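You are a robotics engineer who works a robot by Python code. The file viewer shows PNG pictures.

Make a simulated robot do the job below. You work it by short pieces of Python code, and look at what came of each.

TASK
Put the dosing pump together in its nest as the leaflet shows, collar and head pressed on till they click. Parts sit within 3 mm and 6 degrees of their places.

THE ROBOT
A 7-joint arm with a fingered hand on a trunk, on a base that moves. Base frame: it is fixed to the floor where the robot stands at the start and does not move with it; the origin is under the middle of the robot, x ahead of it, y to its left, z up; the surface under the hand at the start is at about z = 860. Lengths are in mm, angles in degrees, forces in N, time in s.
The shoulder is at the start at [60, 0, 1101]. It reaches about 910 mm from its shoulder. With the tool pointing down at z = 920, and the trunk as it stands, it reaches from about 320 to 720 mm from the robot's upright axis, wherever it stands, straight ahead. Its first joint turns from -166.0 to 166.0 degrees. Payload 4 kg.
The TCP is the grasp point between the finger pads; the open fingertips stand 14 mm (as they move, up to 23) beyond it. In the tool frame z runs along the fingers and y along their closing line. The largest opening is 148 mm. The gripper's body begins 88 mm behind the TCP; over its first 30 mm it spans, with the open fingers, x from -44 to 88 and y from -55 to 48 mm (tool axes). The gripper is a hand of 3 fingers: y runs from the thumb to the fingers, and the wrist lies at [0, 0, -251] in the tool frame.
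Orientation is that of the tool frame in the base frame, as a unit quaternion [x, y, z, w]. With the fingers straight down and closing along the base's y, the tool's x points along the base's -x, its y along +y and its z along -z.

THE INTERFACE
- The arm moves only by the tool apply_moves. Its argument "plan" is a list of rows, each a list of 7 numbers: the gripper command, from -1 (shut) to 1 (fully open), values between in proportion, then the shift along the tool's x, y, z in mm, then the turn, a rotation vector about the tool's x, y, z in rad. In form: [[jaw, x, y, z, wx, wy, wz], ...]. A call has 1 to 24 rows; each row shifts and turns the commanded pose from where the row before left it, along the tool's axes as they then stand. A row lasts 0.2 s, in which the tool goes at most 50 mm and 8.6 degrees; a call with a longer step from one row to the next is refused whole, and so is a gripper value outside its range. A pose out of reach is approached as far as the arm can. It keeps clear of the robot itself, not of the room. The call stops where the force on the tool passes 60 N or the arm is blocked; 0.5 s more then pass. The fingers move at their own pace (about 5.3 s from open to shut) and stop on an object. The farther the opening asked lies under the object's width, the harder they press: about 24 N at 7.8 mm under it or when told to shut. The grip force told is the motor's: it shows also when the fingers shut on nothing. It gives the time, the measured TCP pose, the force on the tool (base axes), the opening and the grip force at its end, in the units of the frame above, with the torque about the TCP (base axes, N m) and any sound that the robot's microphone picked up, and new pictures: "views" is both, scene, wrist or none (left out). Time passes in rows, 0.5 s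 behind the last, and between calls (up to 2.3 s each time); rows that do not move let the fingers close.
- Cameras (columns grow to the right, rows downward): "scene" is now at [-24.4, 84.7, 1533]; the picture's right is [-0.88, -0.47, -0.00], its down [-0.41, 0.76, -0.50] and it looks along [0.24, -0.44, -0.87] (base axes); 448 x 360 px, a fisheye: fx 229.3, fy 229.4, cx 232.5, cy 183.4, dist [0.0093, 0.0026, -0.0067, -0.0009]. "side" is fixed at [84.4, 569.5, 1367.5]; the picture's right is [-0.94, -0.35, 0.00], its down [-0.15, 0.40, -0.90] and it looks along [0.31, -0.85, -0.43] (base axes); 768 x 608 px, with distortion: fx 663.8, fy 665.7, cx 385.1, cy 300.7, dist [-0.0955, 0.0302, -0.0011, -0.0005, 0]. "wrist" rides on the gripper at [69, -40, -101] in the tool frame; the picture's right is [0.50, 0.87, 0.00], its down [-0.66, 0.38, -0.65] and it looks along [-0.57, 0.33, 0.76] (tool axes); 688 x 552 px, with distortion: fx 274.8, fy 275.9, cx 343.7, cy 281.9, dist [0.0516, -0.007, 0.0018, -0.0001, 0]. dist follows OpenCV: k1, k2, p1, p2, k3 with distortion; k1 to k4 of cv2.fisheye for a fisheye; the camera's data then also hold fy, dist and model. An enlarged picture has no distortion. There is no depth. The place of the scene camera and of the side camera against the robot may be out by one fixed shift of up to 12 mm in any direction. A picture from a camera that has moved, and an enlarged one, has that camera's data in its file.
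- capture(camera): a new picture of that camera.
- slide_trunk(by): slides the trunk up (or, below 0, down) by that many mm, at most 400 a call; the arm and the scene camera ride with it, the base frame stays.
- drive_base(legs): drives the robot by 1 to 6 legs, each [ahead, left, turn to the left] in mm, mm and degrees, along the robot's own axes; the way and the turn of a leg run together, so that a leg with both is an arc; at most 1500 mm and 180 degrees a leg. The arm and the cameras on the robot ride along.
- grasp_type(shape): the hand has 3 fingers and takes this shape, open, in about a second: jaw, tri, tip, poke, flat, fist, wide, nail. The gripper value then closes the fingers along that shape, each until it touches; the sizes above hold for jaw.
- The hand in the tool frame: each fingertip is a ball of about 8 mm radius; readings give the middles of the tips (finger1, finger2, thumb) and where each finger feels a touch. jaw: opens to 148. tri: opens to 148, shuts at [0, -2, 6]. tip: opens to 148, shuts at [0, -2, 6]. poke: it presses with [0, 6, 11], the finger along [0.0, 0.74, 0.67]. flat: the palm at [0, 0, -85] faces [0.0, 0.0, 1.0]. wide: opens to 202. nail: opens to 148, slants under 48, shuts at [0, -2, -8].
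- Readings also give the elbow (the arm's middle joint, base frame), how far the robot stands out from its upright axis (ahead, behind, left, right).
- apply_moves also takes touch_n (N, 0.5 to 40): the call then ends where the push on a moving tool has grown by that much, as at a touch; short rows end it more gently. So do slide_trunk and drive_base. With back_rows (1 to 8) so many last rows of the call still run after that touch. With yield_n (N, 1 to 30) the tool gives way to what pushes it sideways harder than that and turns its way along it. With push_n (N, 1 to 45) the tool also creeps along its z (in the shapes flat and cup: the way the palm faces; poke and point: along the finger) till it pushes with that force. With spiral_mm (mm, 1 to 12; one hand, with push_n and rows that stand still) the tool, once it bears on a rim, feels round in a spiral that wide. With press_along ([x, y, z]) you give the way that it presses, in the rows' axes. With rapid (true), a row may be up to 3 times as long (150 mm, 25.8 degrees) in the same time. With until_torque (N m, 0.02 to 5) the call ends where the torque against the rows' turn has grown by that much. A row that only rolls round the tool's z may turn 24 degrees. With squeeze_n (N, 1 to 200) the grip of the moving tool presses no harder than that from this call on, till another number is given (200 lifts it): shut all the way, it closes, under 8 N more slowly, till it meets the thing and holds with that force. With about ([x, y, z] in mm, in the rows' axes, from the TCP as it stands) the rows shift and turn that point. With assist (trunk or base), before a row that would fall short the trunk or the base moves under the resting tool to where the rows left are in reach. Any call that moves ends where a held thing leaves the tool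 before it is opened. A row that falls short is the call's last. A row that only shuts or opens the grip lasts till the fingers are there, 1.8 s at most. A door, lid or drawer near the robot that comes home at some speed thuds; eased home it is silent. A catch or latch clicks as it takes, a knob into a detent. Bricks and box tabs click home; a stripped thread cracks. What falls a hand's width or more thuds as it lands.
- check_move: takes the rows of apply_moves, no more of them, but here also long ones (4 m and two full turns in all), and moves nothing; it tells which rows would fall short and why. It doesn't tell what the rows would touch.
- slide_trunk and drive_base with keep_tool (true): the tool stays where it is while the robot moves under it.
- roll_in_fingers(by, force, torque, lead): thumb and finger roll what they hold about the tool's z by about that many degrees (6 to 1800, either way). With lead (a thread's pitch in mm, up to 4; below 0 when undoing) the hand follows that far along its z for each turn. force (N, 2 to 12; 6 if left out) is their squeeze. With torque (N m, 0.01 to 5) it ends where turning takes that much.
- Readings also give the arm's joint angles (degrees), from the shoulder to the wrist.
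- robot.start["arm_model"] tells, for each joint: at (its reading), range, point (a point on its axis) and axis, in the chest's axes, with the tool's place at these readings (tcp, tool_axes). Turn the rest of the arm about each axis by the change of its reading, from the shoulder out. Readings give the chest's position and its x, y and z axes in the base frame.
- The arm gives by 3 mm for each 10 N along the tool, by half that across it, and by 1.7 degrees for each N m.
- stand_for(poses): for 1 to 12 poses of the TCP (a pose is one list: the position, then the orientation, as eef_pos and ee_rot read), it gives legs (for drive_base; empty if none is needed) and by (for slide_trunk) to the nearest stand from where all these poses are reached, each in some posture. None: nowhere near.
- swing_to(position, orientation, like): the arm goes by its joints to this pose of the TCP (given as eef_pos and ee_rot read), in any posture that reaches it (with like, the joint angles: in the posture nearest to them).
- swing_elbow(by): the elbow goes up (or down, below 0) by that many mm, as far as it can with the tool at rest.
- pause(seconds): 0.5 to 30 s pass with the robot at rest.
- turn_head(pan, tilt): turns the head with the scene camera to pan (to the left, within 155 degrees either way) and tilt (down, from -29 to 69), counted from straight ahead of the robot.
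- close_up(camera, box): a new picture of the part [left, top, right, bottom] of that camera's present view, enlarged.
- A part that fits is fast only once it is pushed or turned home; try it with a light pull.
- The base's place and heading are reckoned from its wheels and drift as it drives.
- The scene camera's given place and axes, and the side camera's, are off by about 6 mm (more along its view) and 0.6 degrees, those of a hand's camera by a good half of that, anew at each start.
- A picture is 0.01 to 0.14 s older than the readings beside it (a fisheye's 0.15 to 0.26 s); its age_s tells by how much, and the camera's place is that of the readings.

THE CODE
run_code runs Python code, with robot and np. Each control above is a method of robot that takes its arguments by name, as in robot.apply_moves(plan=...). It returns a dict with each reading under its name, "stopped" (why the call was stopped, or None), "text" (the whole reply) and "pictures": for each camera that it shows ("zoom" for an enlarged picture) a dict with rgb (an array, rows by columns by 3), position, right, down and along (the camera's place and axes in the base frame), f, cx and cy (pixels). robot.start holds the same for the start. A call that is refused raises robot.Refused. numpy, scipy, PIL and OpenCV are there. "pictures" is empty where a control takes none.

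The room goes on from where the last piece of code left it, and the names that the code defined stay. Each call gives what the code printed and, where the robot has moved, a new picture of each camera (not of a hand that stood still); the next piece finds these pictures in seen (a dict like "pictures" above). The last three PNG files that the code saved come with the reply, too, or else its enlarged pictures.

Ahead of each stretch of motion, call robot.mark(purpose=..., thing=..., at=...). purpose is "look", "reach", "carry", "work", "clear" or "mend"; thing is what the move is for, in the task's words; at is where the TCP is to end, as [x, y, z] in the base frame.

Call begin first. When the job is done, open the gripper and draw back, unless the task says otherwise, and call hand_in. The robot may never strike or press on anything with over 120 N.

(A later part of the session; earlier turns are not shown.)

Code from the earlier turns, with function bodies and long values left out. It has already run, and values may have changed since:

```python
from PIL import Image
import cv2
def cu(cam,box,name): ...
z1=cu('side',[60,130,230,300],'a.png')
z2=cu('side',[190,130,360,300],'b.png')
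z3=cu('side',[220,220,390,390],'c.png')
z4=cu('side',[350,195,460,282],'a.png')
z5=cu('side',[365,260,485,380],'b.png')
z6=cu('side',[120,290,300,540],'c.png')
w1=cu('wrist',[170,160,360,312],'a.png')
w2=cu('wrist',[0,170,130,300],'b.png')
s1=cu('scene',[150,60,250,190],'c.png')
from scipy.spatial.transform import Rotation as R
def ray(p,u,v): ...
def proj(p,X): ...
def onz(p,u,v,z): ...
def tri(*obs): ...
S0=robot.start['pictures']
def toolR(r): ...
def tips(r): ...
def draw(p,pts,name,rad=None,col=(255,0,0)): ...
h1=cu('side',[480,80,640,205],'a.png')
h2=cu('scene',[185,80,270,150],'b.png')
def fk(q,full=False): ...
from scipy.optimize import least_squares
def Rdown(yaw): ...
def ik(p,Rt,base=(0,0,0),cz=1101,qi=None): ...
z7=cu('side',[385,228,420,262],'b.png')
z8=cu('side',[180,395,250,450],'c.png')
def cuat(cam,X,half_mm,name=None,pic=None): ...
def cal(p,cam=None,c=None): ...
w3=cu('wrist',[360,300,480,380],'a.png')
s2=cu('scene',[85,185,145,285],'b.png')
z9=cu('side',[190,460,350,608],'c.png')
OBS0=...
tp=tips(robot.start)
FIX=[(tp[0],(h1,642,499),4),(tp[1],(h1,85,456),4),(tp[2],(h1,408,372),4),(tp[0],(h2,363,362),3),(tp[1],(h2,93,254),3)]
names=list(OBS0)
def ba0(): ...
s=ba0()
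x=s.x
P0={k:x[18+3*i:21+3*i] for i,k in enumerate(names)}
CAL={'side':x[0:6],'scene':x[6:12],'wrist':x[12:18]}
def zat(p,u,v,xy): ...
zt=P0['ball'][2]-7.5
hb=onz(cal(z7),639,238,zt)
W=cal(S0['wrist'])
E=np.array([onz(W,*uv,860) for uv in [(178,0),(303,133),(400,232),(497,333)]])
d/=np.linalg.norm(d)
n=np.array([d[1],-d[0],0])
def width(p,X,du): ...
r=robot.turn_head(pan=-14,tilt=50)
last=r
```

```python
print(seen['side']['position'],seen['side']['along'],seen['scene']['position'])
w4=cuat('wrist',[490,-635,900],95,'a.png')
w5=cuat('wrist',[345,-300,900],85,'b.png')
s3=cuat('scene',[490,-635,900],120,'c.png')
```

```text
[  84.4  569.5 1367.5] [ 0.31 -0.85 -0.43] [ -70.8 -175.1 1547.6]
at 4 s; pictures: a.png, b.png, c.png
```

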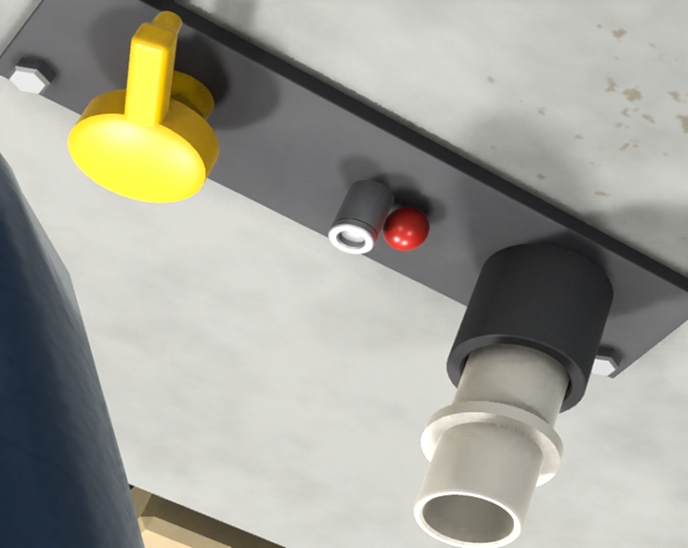

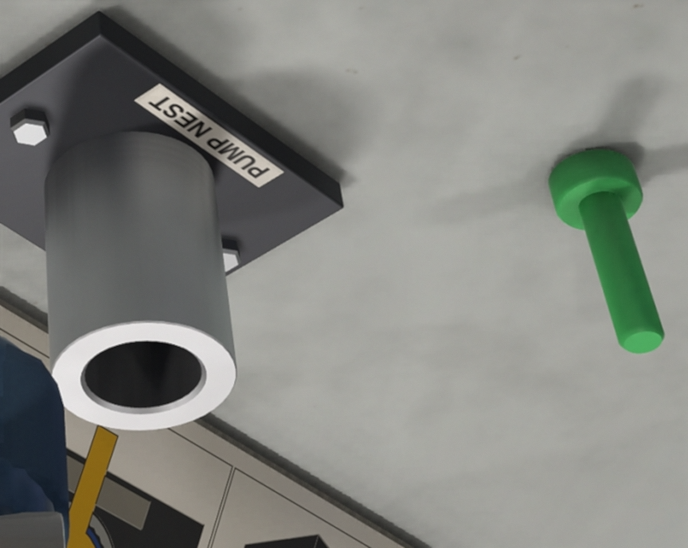

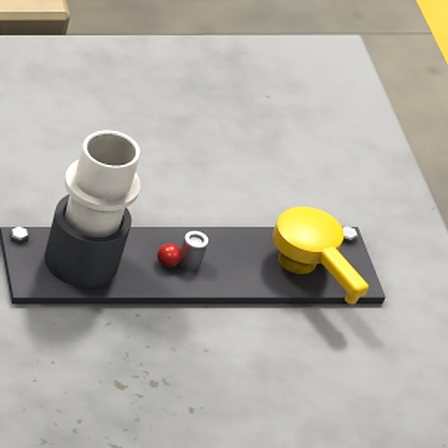

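```python
s4=cuat('scene',[345,-300,900],125,'a.png')
s5=cuat('scene',[450,70,880],125,'b.png')
s6=cu('scene',[128,100,258,200],'c.png');s6['cam']='scene'
```

```text
at 4 s; pictures: a.png, b.png, c.png
```

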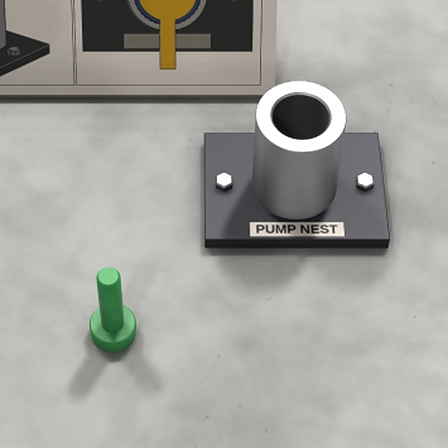

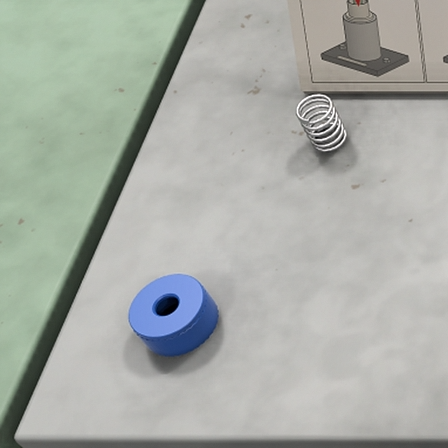

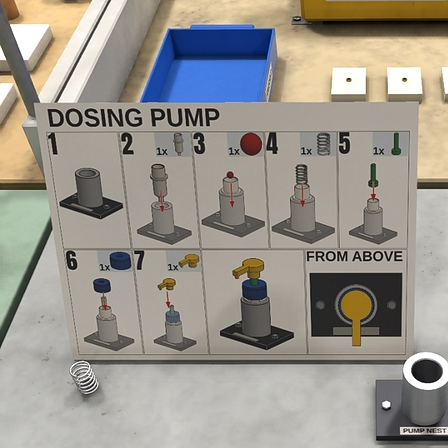

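```python
for p in (w1,w2,w3): p['g']='w0'
for p in (s1,s2,h2): p['g']='s0'
for p in (w4,w5): p['g']='w1'
for p in (s3,s4,s5,s6): p['g']='s1'
OBS={k:list(v) for k,v in OBS0.items()}
def add(p,**kw):
    for k,uv in kw.items(): OBS.setdefault(k,[]).append((p,*uv))
add(w4,body=(468,519.5),ball=(406.5,229),post=(351.5,236),tbR=(27.5,80))
add(w5,nest=(144,376),boltR=(30,132),piston=(641.5,342),c1=(343,208),c2=(102,36))
add(s3,body=(110.5,149.5),ball=(169.5,255),post=(196,240),tbR=(349.5,232),tbL=(19,233),tcL=(11,298),tcR=(385,297))
add(s4,nest=(301,116),boltL=(224,179.5),boltR=(365.5,179.5),piston=(108.5,275),c1=(205,239),c2=(390,239),c3=(204,133))
add(s5,collar=(167.5,305),spring=(314.5,109))
add(z4,tbL=(108,460),tcL=(233,527),tcR=(642,299))
add(s1,tbL=(198.5,166))
def gcal(p,C,G):
    o=cal(p,c=C[p['cam']]);g=p.get('g')
    if g in G:
        x=G[g];dR=R.from_rotvec(np.radians(x[3:6])).as_matrix()
        o['position']=o['position']+x[:3]
        for k in ('right','down','along'): o[k]=dR@o[k]
    return o
GS={'w0':[3,3,.4,.06,.06,.5],'s0':[5,5,3,.1,.1,.5],'s1':[.3,.3,.3,.05,.05,.05]}
EXTRA=[]
def ba(verbose=True):
    global CAL,P,GG
    names=[k for k in OBS if len(OBS[k])>1]
    gs=sorted({p['g'] for k in names for p,_,_ in OBS[k] if 'g' in p})
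    n0=18+6*len(gs)
    x0=np.r_[CAL['side'],CAL['scene'],CAL['wrist'],np.zeros(6*len(gs)),np.concatenate([tri(*[(cal(p),u,v) for p,u,v in OBS[k]])[0] for k in names])]
    def un(x): return {'side':x[0:6],'scene':x[6:12],'wrist':x[12:18]},{g:x[18+6*i:24+6*i] for i,g in enumerate(gs)},{k:x[n0+3*i:n0+3+3*i] for i,k in enumerate(names)}
    def f(x,rep=False):
        C,G,X=un(x)
        r=[x[0:3]/8,x[3:6]/.5,x[6:9]/8,x[9:12]/.5,x[12:15]/2.5,x[15:18]/.3]
        for g in gs: r.append(G[g]/np.array(GS.get(g,[.35,.35,.35,.06,.06,.06])))
        cache={}
        for k in names:
            for p,u,v in OBS[k]:
                if id(p) not in cache: cache[id(p)]=gcal(p,C,G)
                e=(proj(cache[id(p)],X[k])[0]-[u,v])/(0.8 if p['f']<5000 else 2.5)/(2 if k=='spring' else 1)
                r.append(e)
                if rep and np.abs(e).max()>2: print('  resid',k,p['cam'],p.get('g'),e)
        for ex in EXTRA: r.append(np.atleast_1d(ex(C,G,X)))
        return np.concatenate(r)
    s=least_squares(f,x0,loss='soft_l1',f_scale=2);f(s.x,True)
    CAL,GG,P=un(s.x)
    sd=np.sqrt(np.diag(np.linalg.inv(s.jac.T@s.jac)));Cs,_,Ps=un(sd)
    if verbose:
        for k in CAL: print(k,CAL[k],Cs[k])
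        for k in GG: print(k,GG[k])
        for k in P: print(k,P[k],Ps[k])
    print('rms',np.sqrt(np.mean(s.fun**2)))
EXTRA.append(lambda C,G,X:np.array([X['c1'][2]-X['c2'][2],X['c1'][2]-X['c3'][2],X['boltL'][2]-X['boltR'][2],X['tbL'][2]-X['tbR'][2],X['tcL'][2]-X['tcR'][2],*((X['boltL']+X['boltR'])/2-X['nest'])[:2]])/.1)
ba()
```

```text
resid c1 wrist w0 [-0.87  2.57]
  resid c1 scene s0 [-5.05  1.1 ]
  resid c2 wrist w0 [-2.52  0.98]
side [-1.54  7.41 -2.13 -0.04 -0.13  0.47] [4.41 3.75 5.37 0.14 0.2  0.16]
scene [-0.32  1.69 -1.58  0.47 -0.16  0.56] [2.93 3.02 2.9  0.17 0.16 0.18]
wrist [-0.9   0.9  -0.05  0.31 -0.1   0.05] [2.36 2.37 2.31 0.16 0.16 0.17]
s0 [-0.29 -2.91 -2.15  0.    0.03  0.11]
s1 [-0.01  0.01  0.02  0.01 -0.01 -0.  ]
w0 [-1.5  -1.42 -0.18 -0.01  0.05 -0.14]
w1 [ 0.04  0.01  0.15  0.   -0.04 -0.  ]
nest [ 374.11 -355.47  938.82] [3.15 2.56 3.24]
boltL [ 385.38 -313.69  875.86] [3.19 2.62 3.48]
boltR [ 362.87 -397.21  875.84] [3.12 2.54 3.48]
piston [ 308.36 -226.22  923.13] [2.94 2.68 3.27]
c1 [ 349.73 -292.08  870.99] [3.1  2.62 3.48]
c2 [ 321.45 -397.72  871.02] [3.02 2.5  3.48]
c3 [ 426.22 -311.89  870.97] [3.37 2.69 3.48]
body [ 512.29 -573.76  957.71] [3.87 2.87 3.37]
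ball [ 497.55 -622.61  874.96] [3.92 2.98 3.68]
post [ 495.69 -636.67  886.08] [3.93 3.01 3.65]
collar [389.94 112.97 885.04] [3.52 3.81 3.42]
spring [512.54  23.5  896.41] [3.85 3.64 3.48]
tbR [ 488.75 -738.38  872.78] [4.05 3.32 3.71]
tbL [ 540.5  -543.85  872.77] [4.03 2.97 3.71]
tcL [ 494.85 -521.41  867.37] [3.81 2.89 3.7 ]
tcR [ 438.26 -734.31  867.34] [3.89 3.34 3.7 ]
rms 0.7565054652230204
at 4 s; pictures: none, as the robot has not moved
```

```python
from scipy.spatial.transform import Slerp
def gv(w): return float(np.clip(2*w/148-1,-1,1))
cmd={'p':np.array(last['eef_pos'],float),'R':toolR(last),'w':148}
def path(pts,rad=25):
    pts=[np.array(p,float) for p in pts];out=[pts[0]]
    for i in range(1,len(pts)-1):
        a,b,c=pts[i-1:i+2];la=np.linalg.norm(a-b);lc=np.linalg.norm(c-b)
        rr=rad[i-1] if np.ndim(rad) else rad
        A=b+(a-b)/la*min(rr,la*.49 if i>1 else la);Cc=b+(c-b)/lc*min(rr,lc*.49 if i<len(pts)-2 else lc)
        for t in np.linspace(0,1,12): out.append((1-t)**2*A+2*t*(1-t)*b+t*t*Cc)
    out.append(pts[-1]);return np.array(out)
def mkrows(wps,Rt=None,w=None,n=None,v=45,rad=25,rot=(0,1),wat=0):
    Q=path([cmd['p']]+list(wps),rad);s=np.r_[0,np.cumsum(np.linalg.norm(np.diff(Q,axis=0),axis=1))];L=s[-1]
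    Rt=cmd['R'] if Rt is None else Rt
    ang=np.degrees(R.from_matrix(cmd['R'].T@Rt).magnitude())
    if n is None: n=int(max(2,np.ceil(L*1.35/v),np.ceil(ang*1.4/8/(rot[1]-rot[0])),np.ceil(np.sqrt(L)/2)))
    t=(np.arange(n)+.5)/n;vel=np.minimum(1,np.minimum(t,1-t)/.25);u=np.cumsum(vel)/vel.sum()
    sl=Slerp([0,1],R.from_matrix([cmd['R'],Rt]));rows=[];p=cmd['p'].copy();Rc=cmd['R'].copy()
    w=cmd['w'] if w is None else w
    for ui in u:
        pn=np.array([np.interp(ui*L,s,Q[:,k]) for k in range(3)]) if L>1e-9 else p
        Rn=sl(float(np.clip((ui-rot[0])/(rot[1]-rot[0]),0,1))).as_matrix()
        rows.append([gv(w if ui>=wat else cmd['w']),*(Rc.T@(pn-p)),*R.from_matrix(Rc.T@Rn).as_rotvec()]);p,Rc=pn,Rn
    return [[float(x) for x in r] for r in rows]
def show(r):
    Rm=toolR(r);yaw=np.degrees(np.arctan2(-Rm[1,0],-Rm[0,0]))
    print('t',r['clock'],'pos',r['eef_pos'],'cmd',cmd['p'],'yaw %.1f'%yaw,'tilt',np.degrees(Rm[:2,2]),'F',r['contact_force'],'T',r['wrist_torque'],'w',r['gripper_width'],'gf',r['gripper_force'],'stop',r['stopped'])
    skip=('clock','eef_pos','ee_rot','contact_force','wrist_torque','gripper_','elbow','trunk travel','robot x','stands out','chest','head pan','shape')
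    print('\n'.join(l for l in r['text'].split('\n') if not l.startswith(skip)))
def run(rows,**kw):
    global last
    for i in range(0,len(rows),24):
        ch=rows[i:i+24]
        r=robot.apply_moves(plan=ch,**kw);last=r
        for row in ch:
            cmd['p']=cmd['p']+cmd['R']@np.array(row[1:4]);cmd['R']=cmd['R']@R.from_rotvec(row[4:7]).as_matrix();cmd['w']=(row[0]+1)*74
        if r['stopped'] or 'push_n' in kw:
            cmd['p']=np.array(r['eef_pos'],float)
            if r['stopped']: break
    show(r);return r
rows=mkrows([[480,-574,1030],[512,-574,992]],Rdown(-45),w=56,rad=40)
print(len(rows),robot.check_move(plan=rows)['text'])
robot.mark(purpose='reach',thing='pump body',at=[512,-574,949])
r=run(rows)
```

```text
15 every row is in reach
fingertips at the last pose, as now bent (base frame): [[492.0, -495.0, 986.0], [592.0, -596.0, 986.0], [455.0, -633.0, 986.0]]
t 7.8 pos [512.7, -575.0, 992.6] cmd [ 512. -574.  992.] yaw -45.0 tilt [0.19 0.17] F [-0.2, -0.5, 1.4] T [-0.01, -0.04, 0.0] w 56.6 gf 0.1 stop None
fingertips: [[31.1, 17.4, 5.0], [-30.7, 18.4, 6.6], [0.4, -36.1, 6.6]]
joint angles: [-133.5, -61.8, -123.9, 49.8, -47.0, 85.9, -52.4]
joints allow a turn about the tool's z of: [230.0, -120.0]
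at 8 s; pictures: scene, wrist, side
```

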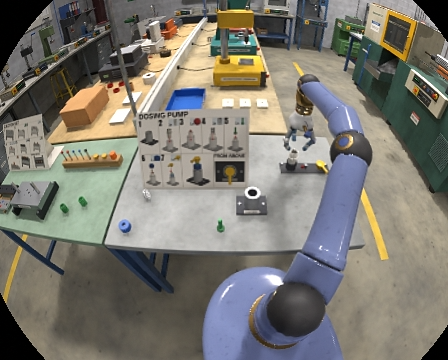

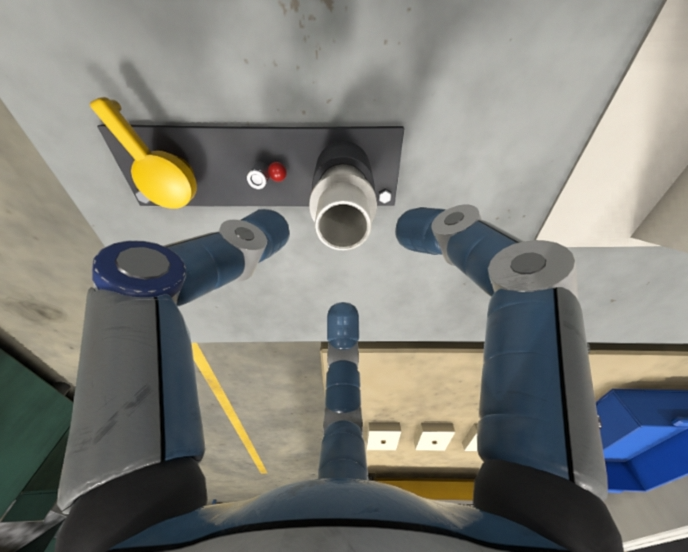

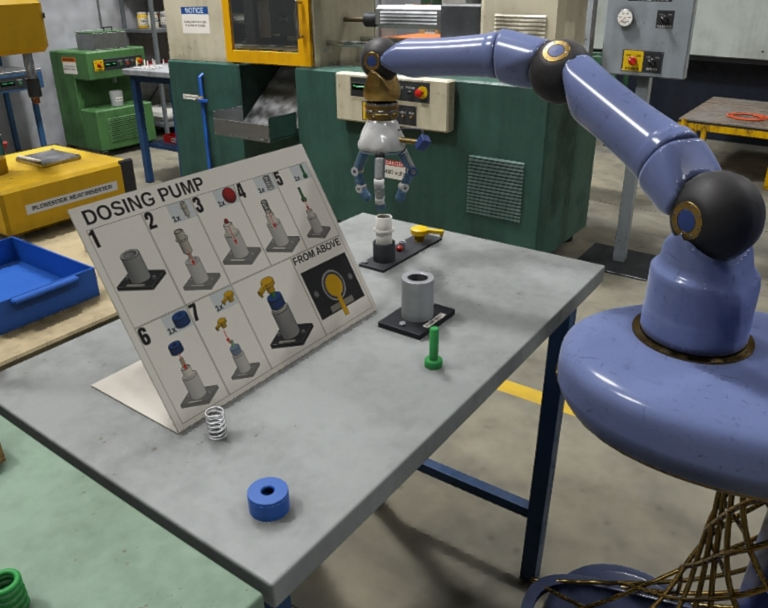

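```python
def cuw(box,g,name=None,cam='wrist'):
    p=robot.close_up(camera=cam,box=box)['pictures']['zoom'];p['cam']=cam
    if g: p['g']=g
    p['r']={k:v for k,v in last.items() if k!='pictures'}
    if name: Image.fromarray(p['rgb']).save(name)
    return p
w6=cuw([235,110,420,258],'w2','a.png')
w7=cuw([70,85,235,217],'w2','b.png')
z10=cuw([325,150,445,245],None,None,'side')
draw(cal(z10),tips(last),'c.png',8)
w8=cuw([235,145,305,201],'w2')
```

```text
at 8 s; pictures: a.png, b.png, c.png
```

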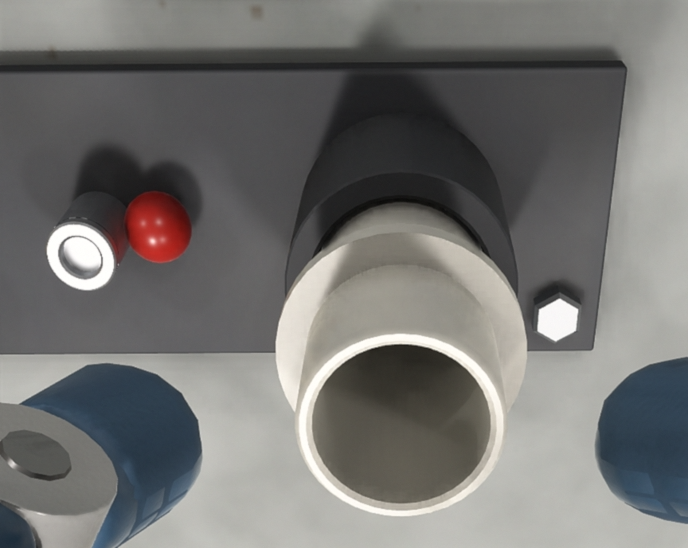

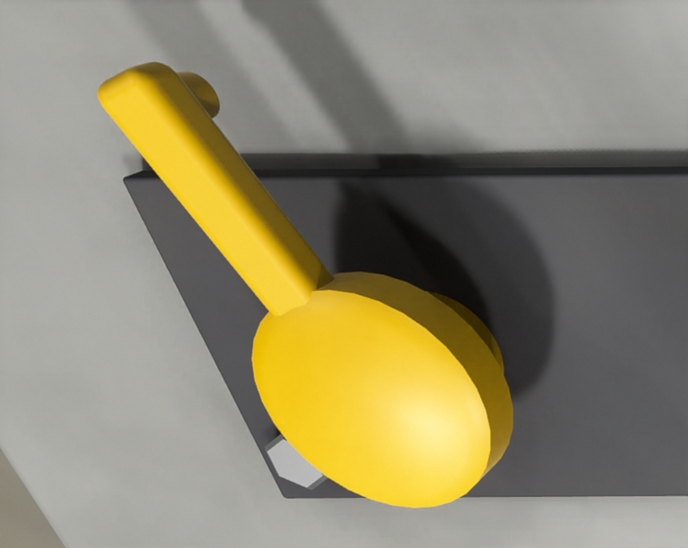

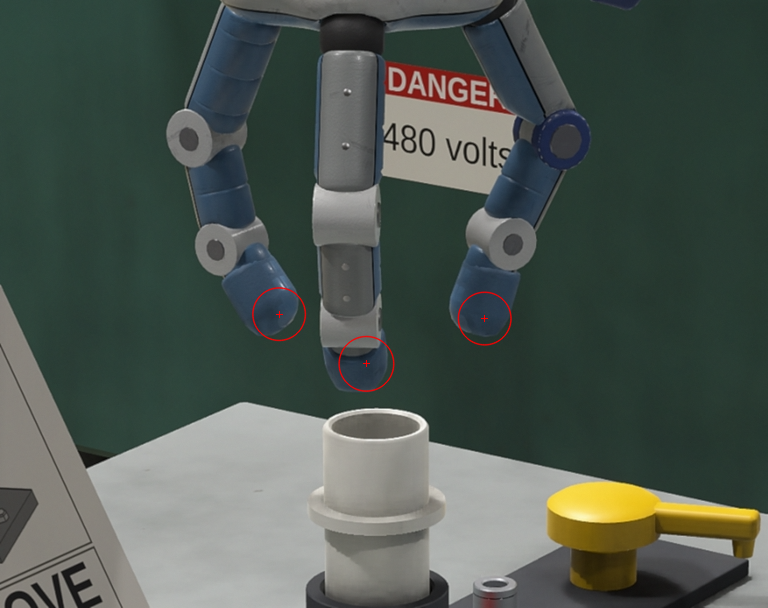

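```python
from scipy.ndimage import map_coordinates,gaussian_filter
def pc(p): return gcal(p,CAL,GG)
def circ(c,rad,a0=0,a1=360,n=90,Rm=None):
    a=np.radians(np.linspace(a0,a1,n));o=rad*np.stack([np.cos(a),np.sin(a),0*a],1)
    return np.array(c,float)+(o if Rm is None else o@Rm.T)
def fitc(p,c,rad,pol=0,win=1.5,a0=0,a1=360,it=3,fixr=False):
    q=pc(p);im=gaussian_filter(p['rgb'].astype(float),(1,1,0));c=np.array(c,float)
    for k in range(it):
        a=np.radians(np.linspace(a0,a1,90));ds=np.linspace(-win,win,61);pts=[]
        for ai in a:
            X=c+(rad+ds)[:,None]*[np.cos(ai),np.sin(ai),0];uv=proj(q,X)
            v=np.stack([map_coordinates(im[...,j],[uv[:,1],uv[:,0]],order=1,mode='nearest') for j in range(3)],1)
            g=np.gradient(v,axis=0);g=np.linalg.norm(g,axis=1) if pol==0 else pol*g.sum(1)
            pts.append(X[np.argmax(g),:2])
        pts=np.array(pts)
        s=least_squares(lambda x:np.linalg.norm(pts-x[:2],axis=1)-(rad if fixr else x[2]),[*c[:2],rad],loss='cauchy',f_scale=.1)
        c[:2]=s.x[:2];rad=s.x[2];win=max(.6,win*.6)
    return c,rad,float(np.median(np.abs(s.fun))),proj(q,c)[0]
def over(p,curves,name,q=None):
    q=q or pc(p);im=p['rgb'].copy()
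    for cv in curves:
        uv=proj(q,cv)
        if len(uv)==1: cv2.drawMarker(im,tuple(int(round(x)) for x in uv[0]),(255,0,255),cv2.MARKER_CROSS,9,1)
        else:
            for u,v in uv:
                if abs(u)<3000 and abs(v)<3000: cv2.circle(im,(int(u*16),int(v*16)),12,(255,0,255),-1,cv2.LINE_AA,4)
    Image.fromarray(im).save(name)
fb=fitc(w6,onz(pc(w6),401,428,957.7),13.3,pol=1);print(fb)
fb2=fitc(w6,fb[0],15.8,pol=-1,win=.8);print(fb2)
fp=fitc(w6,onz(pc(w6),81,257,886),6.8,pol=-1,win=1);print(fp)
add(w6,body=fb[3],post=fp[3],ball=(158.5,227),tbL=(557,321),tcL=(627,68))
add(w7,tcR=(123,179),tbR=(295,463))
ba()
```

```text
(array([ 510.44, -576.02,  957.7 ]), np.float64(13.339975289087262), 0.02051840309359676, array([400.84, 427.76]))
(array([ 510.89, -576.15,  957.7 ]), np.float64(15.340819588527953), 0.03687999098412753, array([400.76, 430.56]))
(array([ 494.61, -639.06,  886.  ]), np.float64(6.663013032568552), 0.03745703586369098, array([ 80.14, 257.37]))
  resid c1 wrist w0 [-1.    2.45]
  resid c1 scene s0 [-5.06  1.13]
  resid c2 wrist w0 [-2.27  0.99]
  resid c2 wrist w1 [ 0.63 -2.03]
side [-0.99  7.9  -1.25 -0.07 -0.05  0.46] [4.08 3.38 4.15 0.1  0.15 0.13]
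scene [-0.71  2.98 -1.7   0.43 -0.05  0.6 ] [2.79 2.84 2.74 0.15 0.13 0.14]
wrist [ 0.38  0.23 -0.86  0.48 -0.16  0.18] [1.68 1.88 2.03 0.1  0.12 0.12]
s0 [-0.31 -4.18 -2.32 -0.01  0.03  0.11]
s1 [-0.02  0.01  0.02  0.01 -0.01 -0.  ]
w0 [-0.8  -2.01 -0.36  0.01  0.07 -0.1 ]
w1 [ 0.01 -0.02  0.21 -0.01 -0.06  0.01]
w2 [ 0.03  0.04  0.07  0.    0.01 -0.02]
nest [ 372.18 -356.15  937.84] [1.79 1.89 2.56]
boltL [ 383.5  -314.4   874.83] [1.89 1.98 2.63]
boltR [ 360.88 -397.87  874.82] [1.72 1.81 2.63]
piston [ 306.65 -226.82  922.21] [2.03 2.15 2.6 ]
c1 [ 347.85 -292.75  870.  ] [1.93 2.01 2.63]
c2 [ 319.44 -398.3   870.03] [1.71 1.81 2.63]
c3 [ 424.26 -312.64  869.98] [1.94 1.99 2.63]
body [ 510.05 -574.65  956.5 ] [1.53 1.57 2.55]
ball [ 495.08 -623.45  873.79] [1.51 1.47 2.61]
post [ 493.46 -637.76  884.79] [1.49 1.46 2.61]
collar [388.57 112.07 884.05] [2.8  2.95 2.69]
spring [511.05  22.42 895.19] [2.73 2.78 2.73]
tbR [ 486.91 -739.56  871.16] [1.4  1.3  2.59]
tbL [ 538.79 -545.55  871.16] [1.65 1.6  2.59]
tcL [ 492.93 -522.97  865.81] [1.65 1.6  2.59]
tcR [ 436.27 -736.24  865.78] [1.36 1.33 2.59]
rms 0.7507157341668611
at 8 s; pictures: none, as the robot has not moved
```

```python
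robot.mark(purpose='reach',thing='pump body',at=[510.3,-574.4,951])
r=run(mkrows([[510.3,-574.4,951]],w=44,n=5))
wg0=cuw([255,195,435,340],'w3','a.png')
r=run([[-1,0,0,0,0,0,0]],squeeze_n=14)
wg1=cuw([255,195,435,340],'w4','b.png')
zg1=cuw([340,180,440,260],None,'c.png','side')
```

```text
t 9.1 pos [510.7, -573.4, 951.1] cmd [ 510.3 -574.4  951. ] yaw -45.0 tilt [0.19 0.17] F [0.2, -0.2, 0.8] T [-0.04, 0.01, -0.02] w 43.1 gf 0.1 stop None
fingertips: [[24.8, 15.1, 6.5], [-25.2, 15.6, 6.5], [-0.2, -30.4, 5.4]]
joint angles: [-131.9, -63.9, -124.3, 55.1, -48.6, 80.5, -50.2]
joints allow a turn about the tool's z of: [230.0, -120.0]
t 10.3 pos [510.6, -573.4, 951.4] cmd [ 510.3 -574.4  951. ] yaw -45.0 tilt [0.19 0.17] F [-0.3, -0.9, -0.2] T [-0.03, 0.04, -0.03] w 27.0 gf 14.4 stop None
mean force: [-0.06, -0.07, 0.19]
fingertips: [[19.3, 11.4, 5.9], [-18.9, 10.6, 5.6], [-0.1, -20.0, 5.9]]
touch: [[13.7, 8.7, 5.7], [-14.0, 8.1, 5.7], [0.1, -14.9, 6.1]]
joint angles: [-131.9, -63.9, -124.3, 55.1, -48.6, 80.5, -50.2]
joints allow a turn about the tool's z of: [230.0, -120.0]
at 10 s; pictures: scene, wrist, side, a.png, b.png, c.png
```

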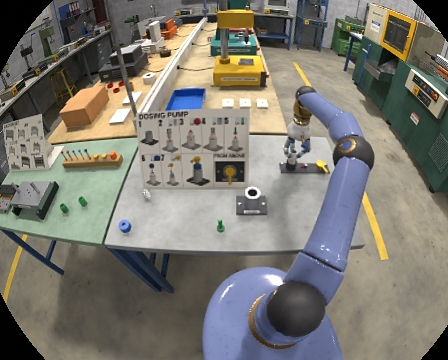

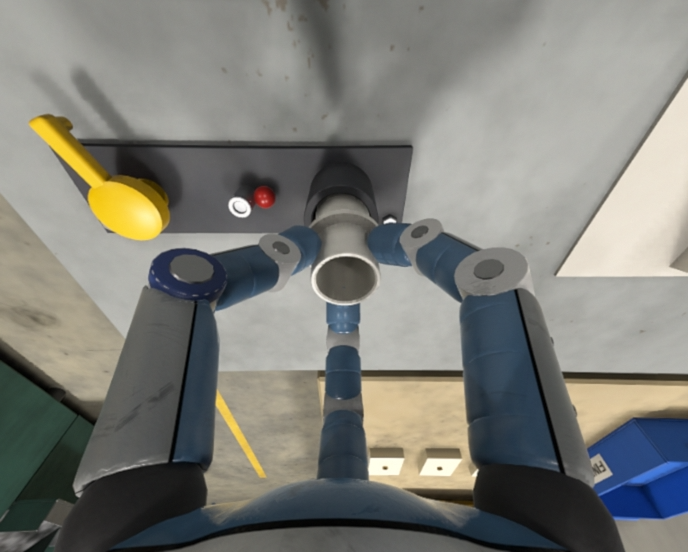

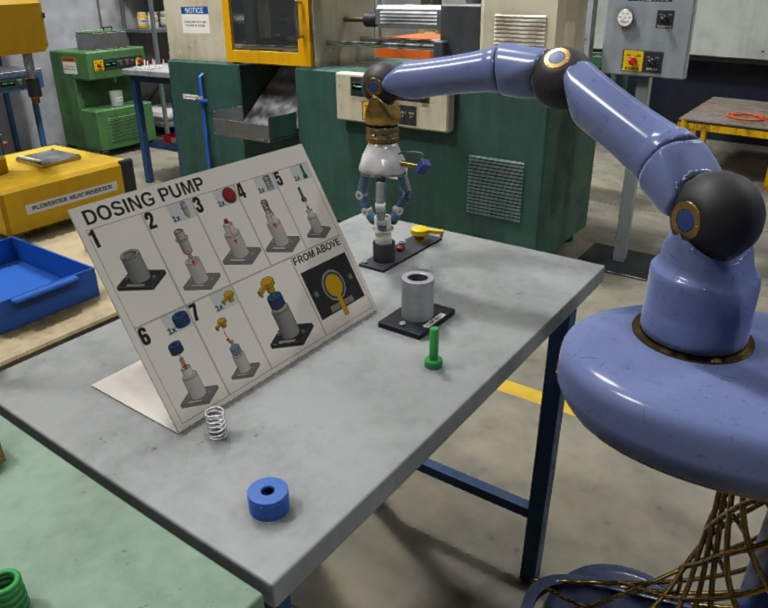

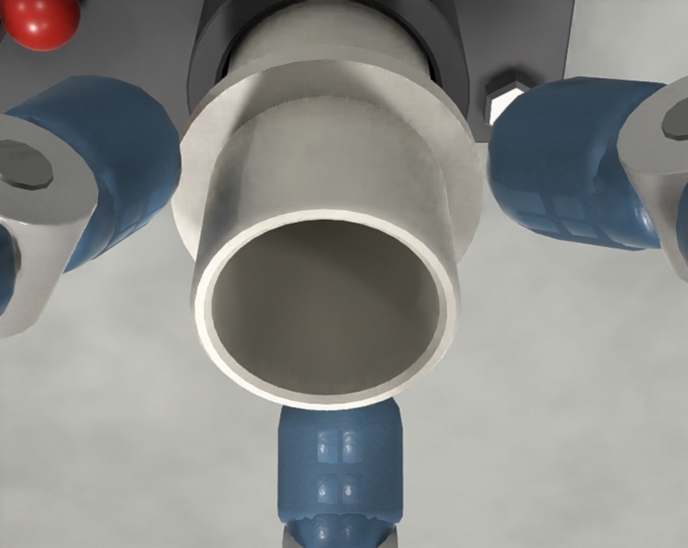

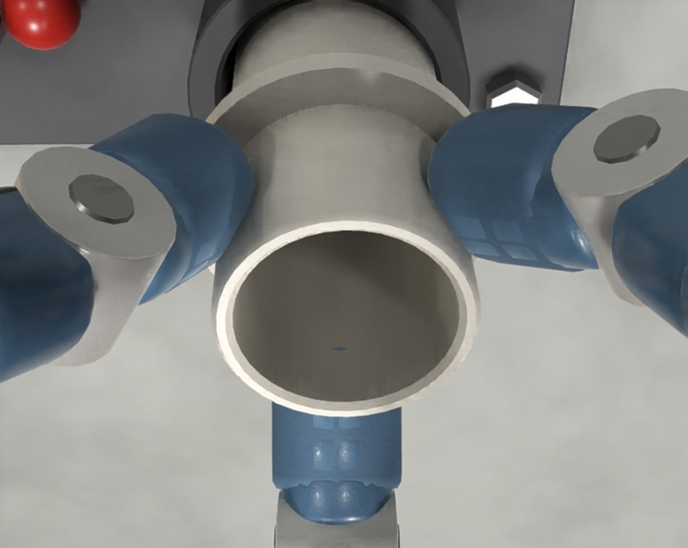

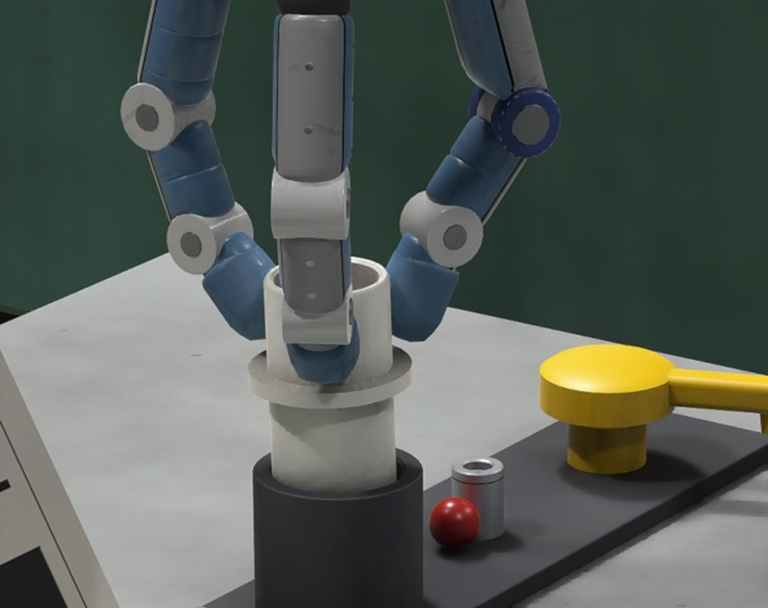

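```python
w9=cuw([215,130,425,298],'w4')
w10=cuw([15,100,200,248],'w4')
w11=cuw([220,172,290,228],'w4')
rows=mkrows([[510.3,-574.4,1050],[372.2,-356,1050],[372.2,-356,1031]],rad=[40,15])
print(len(rows),robot.check_move(plan=rows)['text'])
robot.mark(purpose='carry',thing='pump body',at=[372.2,-356,961])
r=run(rows)
wb1=cuw([255,110,435,320],'w5','a.png')
zb1=cuat('side',[372,-356,985],70,'b.png')
sb1=cuat('scene',[372,-356,985],70,'c.png');sb1['g']='s1'
```

```text
11 every row is in reach
fingertips at the last pose, as now bent (base frame): [[367.0, -336.0, 1025.0], [394.0, -363.0, 1025.0], [359.0, -371.0, 1025.0]]
t 13.0 pos [374.2, -355.1, 1029.9] cmd [ 372.2 -356.  1031. ] yaw -45.0 tilt [0.3  0.12] F [0.3, -0.4, -0.4] T [0.03, 0.01, -0.04] w 27.3 gf 14.2 stop None
fingertips: [[19.3, 11.4, 5.9], [-18.9, 10.6, 5.6], [0.2, -18.5, 5.3]]
touch: [[13.4, 8.8, 4.9], [-14.5, 8.9, 5.5], [0.3, -13.5, 5.5]]
joint angles: [-118.4, -31.5, -108.0, 107.1, -32.8, 65.9, -23.2]
joints allow a turn about the tool's z of: [210.0, -180.0]
at 13 s; pictures: scene, wrist, side, a.png, b.png, c.png
```

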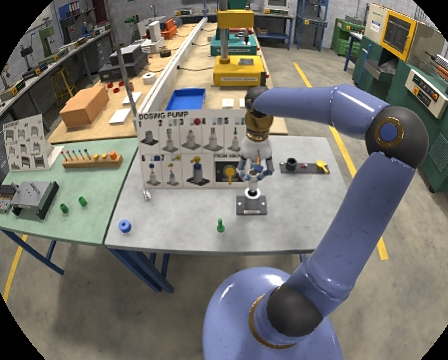

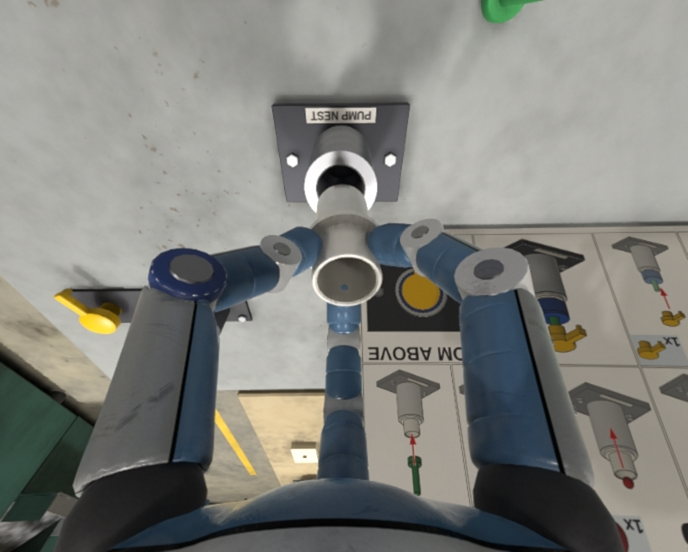

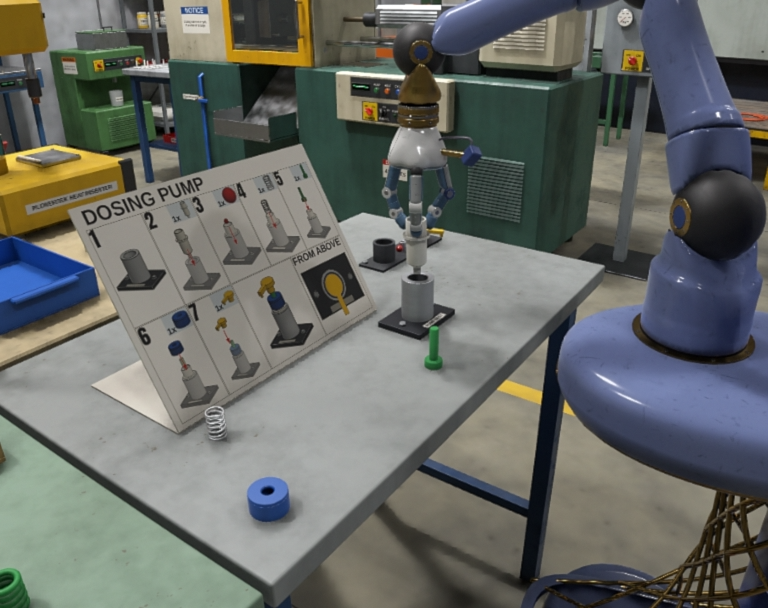

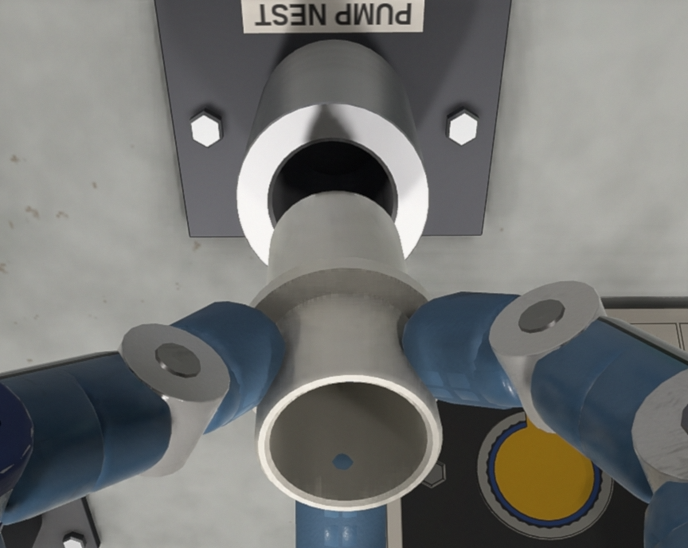

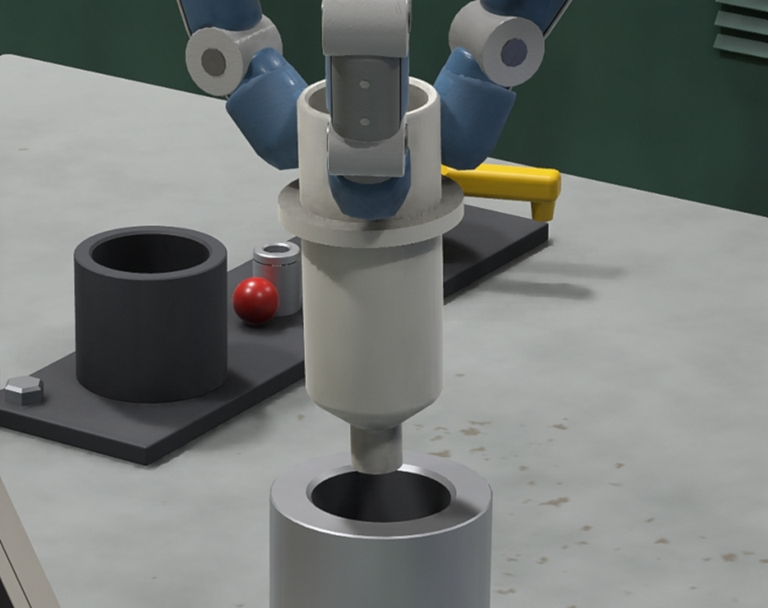

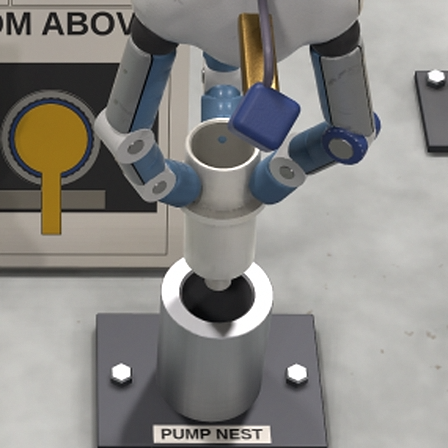

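```python
wb2=cuw([262,92,422,220],'w5','a.png')
Image.fromarray(w9['rgb']).save('b.png');Image.fromarray(w10['rgb']).save('c.png')
for p in (wb2,zb1,z5,s4,w5,w1):
    c0=P['nest']
    if p is wb2: 
        f1=fitc(p,c0,25.8,pol=-1,win=2.5,a0=60,a1=270);f2=fitc(p,f1[0],17.7,pol=1,win=1,a0=70,a1=260)
    else:
        f1=fitc(p,c0,25.8,pol=0,win=1.);f2=fitc(p,f1[0],17.7,pol=0,win=.7)
    print(f1,f2)
```

```text
(array([ 372.61, -356.11,  937.84]), np.float64(25.94855305899227), 0.022595235412113723, array([337.95, 413.64])) (array([ 372.52, -356.1 ,  937.84]), np.float64(17.717087512697947), 0.02177015353741396, array([337.87, 413.12]))
(array([ 372.48, -356.54,  937.84]), np.float64(26.295888619712187), 0.1705373178840226, array([380.46, 492.75])) (array([ 372.67, -357.28,  937.84]), np.float64(17.580211063367948), 0.09952920265416232, array([380.65, 491.47]))
(array([ 372.4 , -356.62,  937.84]), np.float64(26.191282598525145), 0.2001841640132156, array([346.14,  86.3 ])) (array([ 372.72, -357.51,  937.84]), np.float64(17.559322013655517), 0.14237452613585333, array([346.05,  85.11]))
(array([ 372.68, -356.09,  937.84]), np.float64(25.77758152454949), 0.14630966999855666, array([300.52, 115.21])) (array([ 372.78, -356.09,  937.84]), np.float64(17.405651394863057), 0.12009284150084731, array([300.46, 115.09]))
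(array([ 372.9 , -355.82,  937.84]), np.float64(25.747366817590013), 0.13116254929243887, array([142.84, 377.44])) (array([ 373.05, -355.65,  937.84]), np.float64(17.513060710116886), 0.08769522879406288, array([143.07, 377.88]))
(array([ 373.47, -356.32,  937.84]), np.float64(25.772654909111058), 0.098156061033281, array([184.26, 354.14])) (array([ 373.76, -356.4 ,  937.84]), np.float64(17.448557179061694), 0.10433559646509849, array([183.86, 354.6 ]))
at 13 s; pictures: a.png, b.png, c.png
```

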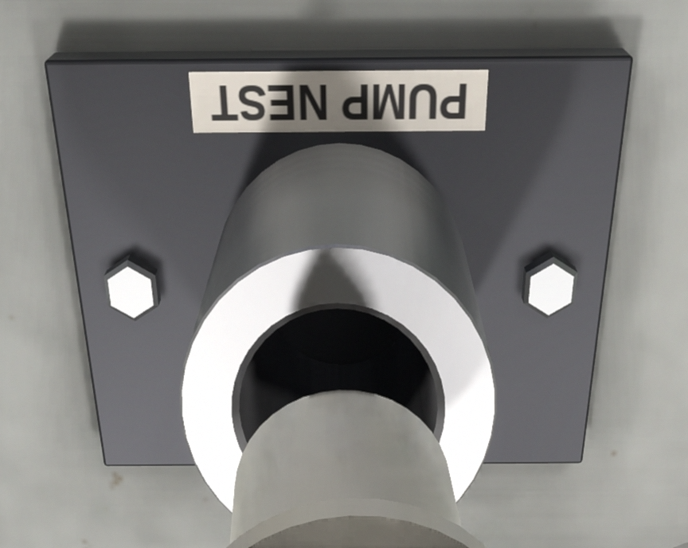

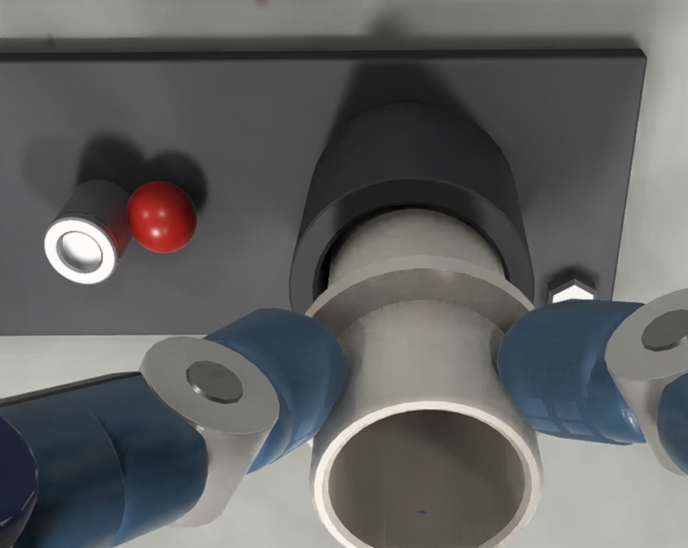

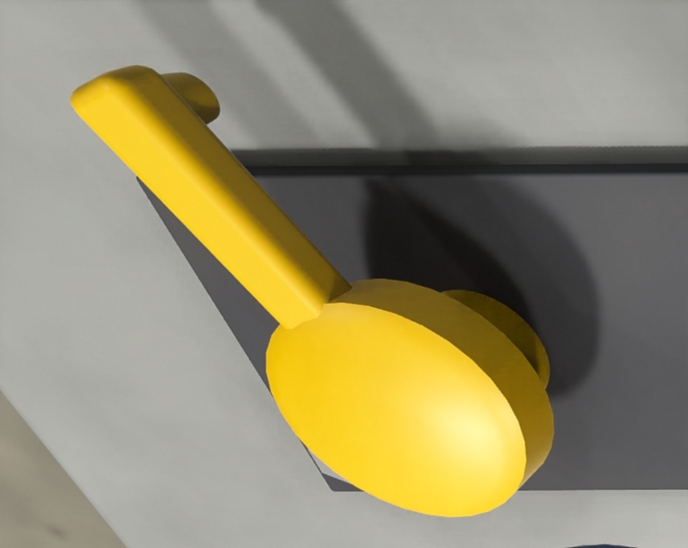

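```python
OBS['nest']=[(z5,346.1,86.3),(w1,184.3,354.1),(s1,216,259),(w5,142.8,377.4),(s4,300.5,115.2),(wb2,337.9,413.5),(zb1,380.5,492.7)]
OBS['c1']=[o for o in OBS['c1'] if o[0] is not s1]
add(wb2,boltL=(550,290),boltR=(130.5,291),c1=(633,58),c2=(45.5,63),c3=(582,462))
add(w9,ball=(162.5,217),post=(80.5,252),tcL=(647,58))
add(sb1,boltL=(121,372),boltR=(297,372))
ba()
# held body: fit silhouettes of its barrel
def edges(p,vs,u0,win=6):
    im=gaussian_filter(p['rgb'].astype(float),(2,1,0));o=[]
    for v,u in zip(vs,np.broadcast_to(u0,len(vs))):
        us=np.arange(u-win,u+win+.01,.25);val=np.stack([map_coordinates(im[...,j],[np.full(len(us),v),us],order=3) for j in range(3)],1)
        o.append((us[np.argmax(np.linalg.norm(np.gradient(val,axis=0),axis=1))],v))
    return o
def fitaxis(sil,z0,c0,r0,pts=()):
    rays=[(ray(pc(p),u,v),k) for p,uvs,k in sil for u,v in uvs]
    def f(x):
        c=np.array([x[0],x[1],z0]);a=np.array([x[2],x[3],1.]);res=[x[2]*.3,x[3]*.3]
        for (o,d),k in rays:
            nn=np.cross(d,a);res.append(abs((o-c)@nn)/np.linalg.norm(nn)-x[4+k])
        return np.array(res)
    s=least_squares(f,[*c0[:2],0,0,*r0],loss='soft_l1',f_scale=.2)
    print('axis at z',z0,s.x[:2],'lean deg',np.degrees(s.x[2:4]),'r',s.x[4:],'res',np.abs(s.fun).max().round(2));return s.x
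sil=[(zb1,edges(zb1,[110,270,380],[299,303,305],3)+edges(zb1,[110,270,380],[440,443,442],3),0),
(wb1,edges(wb1,[250,440],[270,256],4)+edges(wb1,[250,440],[403,441],4),0),
(sb1,edges(sb1,[150,240],[186,184],3)+edges(sb1,[158,240],[259,254],3),0)]
print([s[1] for s in sil])
fitaxis(sil,965,P['nest'],[15.8])
print(zat(pc(zb1),376,462,P['nest']),zat(pc(zb1),372,219,P['nest']),zat(pc(zb1),369,98,P['nest']))
```

```text
resid c1 wrist w0 [-0.27  3.03]
  resid c2 wrist w0 [-3.25  1.29]
  resid tcL scene s1 [2.48 0.52]
side [-1.08  6.16 -2.65 -0.12 -0.1   0.49] [2.68 2.9  3.28 0.09 0.1  0.1 ]
scene [-1.68  2.62 -1.7   0.46 -0.06  0.63] [2.14 2.57 2.49 0.14 0.12 0.11]
wrist [ 1.78  0.31 -0.53  0.33 -0.27  0.23] [1.19 1.8  1.94 0.08 0.1  0.1 ]
s0 [-0.93 -4.11 -1.75  0.02  0.04  0.15]
s1 [-0.01  0.02  0.01  0.01 -0.02 -0.  ]
w0 [-0.5  -2.8  -0.41  0.02  0.05  0.01]
w1 [-0.04 -0.01  0.22 -0.02 -0.06  0.04]
w2 [ 0.11 -0.08  0.22 -0.02  0.01 -0.02]
w4 [-0.01  0.18  0.04  0.02 -0.   -0.  ]
w5 [-0.03 -0.06 -0.17  0.    0.01 -0.04]
nest [ 372.91 -355.19  939.22] [1.34 1.26 2.42]
boltL [ 384.14 -313.54  875.72] [1.4  1.32 2.47]
boltR [ 361.57 -396.87  875.7 ] [1.3  1.22 2.47]
piston [ 307.25 -226.05  923.3 ] [1.51 1.46 2.45]
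c1 [ 348.51 -291.66  871.05] [1.44 1.35 2.46]
c2 [ 320.22 -397.59  871.08] [1.32 1.23 2.46]
c3 [ 425.17 -311.98  871.02] [1.42 1.33 2.46]
body [ 510.69 -573.78  957.39] [1.22 1.06 2.43]
ball [ 495.95 -622.59  874.56] [1.21 1.   2.47]
post [ 494.38 -636.91  885.54] [1.19 0.99 2.47]
collar [389.34 112.66 885.15] [1.97 2.06 2.54]
spring [511.82  23.13 896.43] [1.97 1.94 2.58]
tbR [ 487.72 -738.73  871.83] [1.15 0.91 2.46]
tbL [ 539.79 -545.    871.83] [1.29 1.11 2.46]
tcL [ 494.   -522.48  866.49] [1.3  1.12 2.45]
tcR [ 437.15 -735.23  866.45] [1.14 0.96 2.45]
rms 0.6723146419792132
[[(np.float64(296.5), 110), (np.float64(301.5), 270), (np.float64(304.75), 380), (np.float64(440.0), 110), (np.float64(442.5), 270), (np.float64(441.75), 380)], [(np.float64(268.75), 250), (np.float64(257.75), 440), (np.float64(402.25), 250), (np.float64(442.0), 440)], [(np.float64(186.5), 150), (np.float64(185.75), 240), (np.float64(260.25), 158), (np.float64(253.0), 240)]]
axis at z 965 [ 374.94 -355.03] lean deg [1.27 1.61] r [15.98] res 1.97
[ 374.12 -354.81  946.96] [ 375.69 -354.31 1007.  ] [ 376.66 -354.01 1035.81]
at 13 s; pictures: none, as the robot has not moved
```

```python
sil=[(zb1,edges(zb1,[110,140,270,330,380],[298,298,302,304,305],3)+edges(zb1,[110,140,270,330,380],[440,441,443,442,442],3),0),
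(wb1,edges(wb1,[430],[257],4)+edges(wb1,[430],[441],4),0),
(wb2,edges(wb2,[500,520],[235,232],4)+edges(wb2,[500],[455],4),0),
(sb1,edges(sb1,[150,225,240],[186,185,184],3)+edges(sb1,[160,225,240],[259,255,254],3),0)]
x=fitaxis(sil,965,P['nest'],[15.8])
ax=lambda z:np.array([x[0]+x[2]*(z-965),x[1]+x[3]*(z-965),z])
for p,nm in ((zb1,'a.png'),(wb1,'b.png'),(sb1,'c.png')):
    over(p,[circ(ax(964),15.9,n=40),circ(ax(1035.5),15.9,n=40),circ(ax(1009.5),21,n=40),circ(P['nest'],26,n=40)],nm)
```

```text
axis at z 965 [ 375.09 -355.28] lean deg [1.12 1.94] r [15.94] res 1.77
at 13 s; pictures: a.png, b.png, c.png
```

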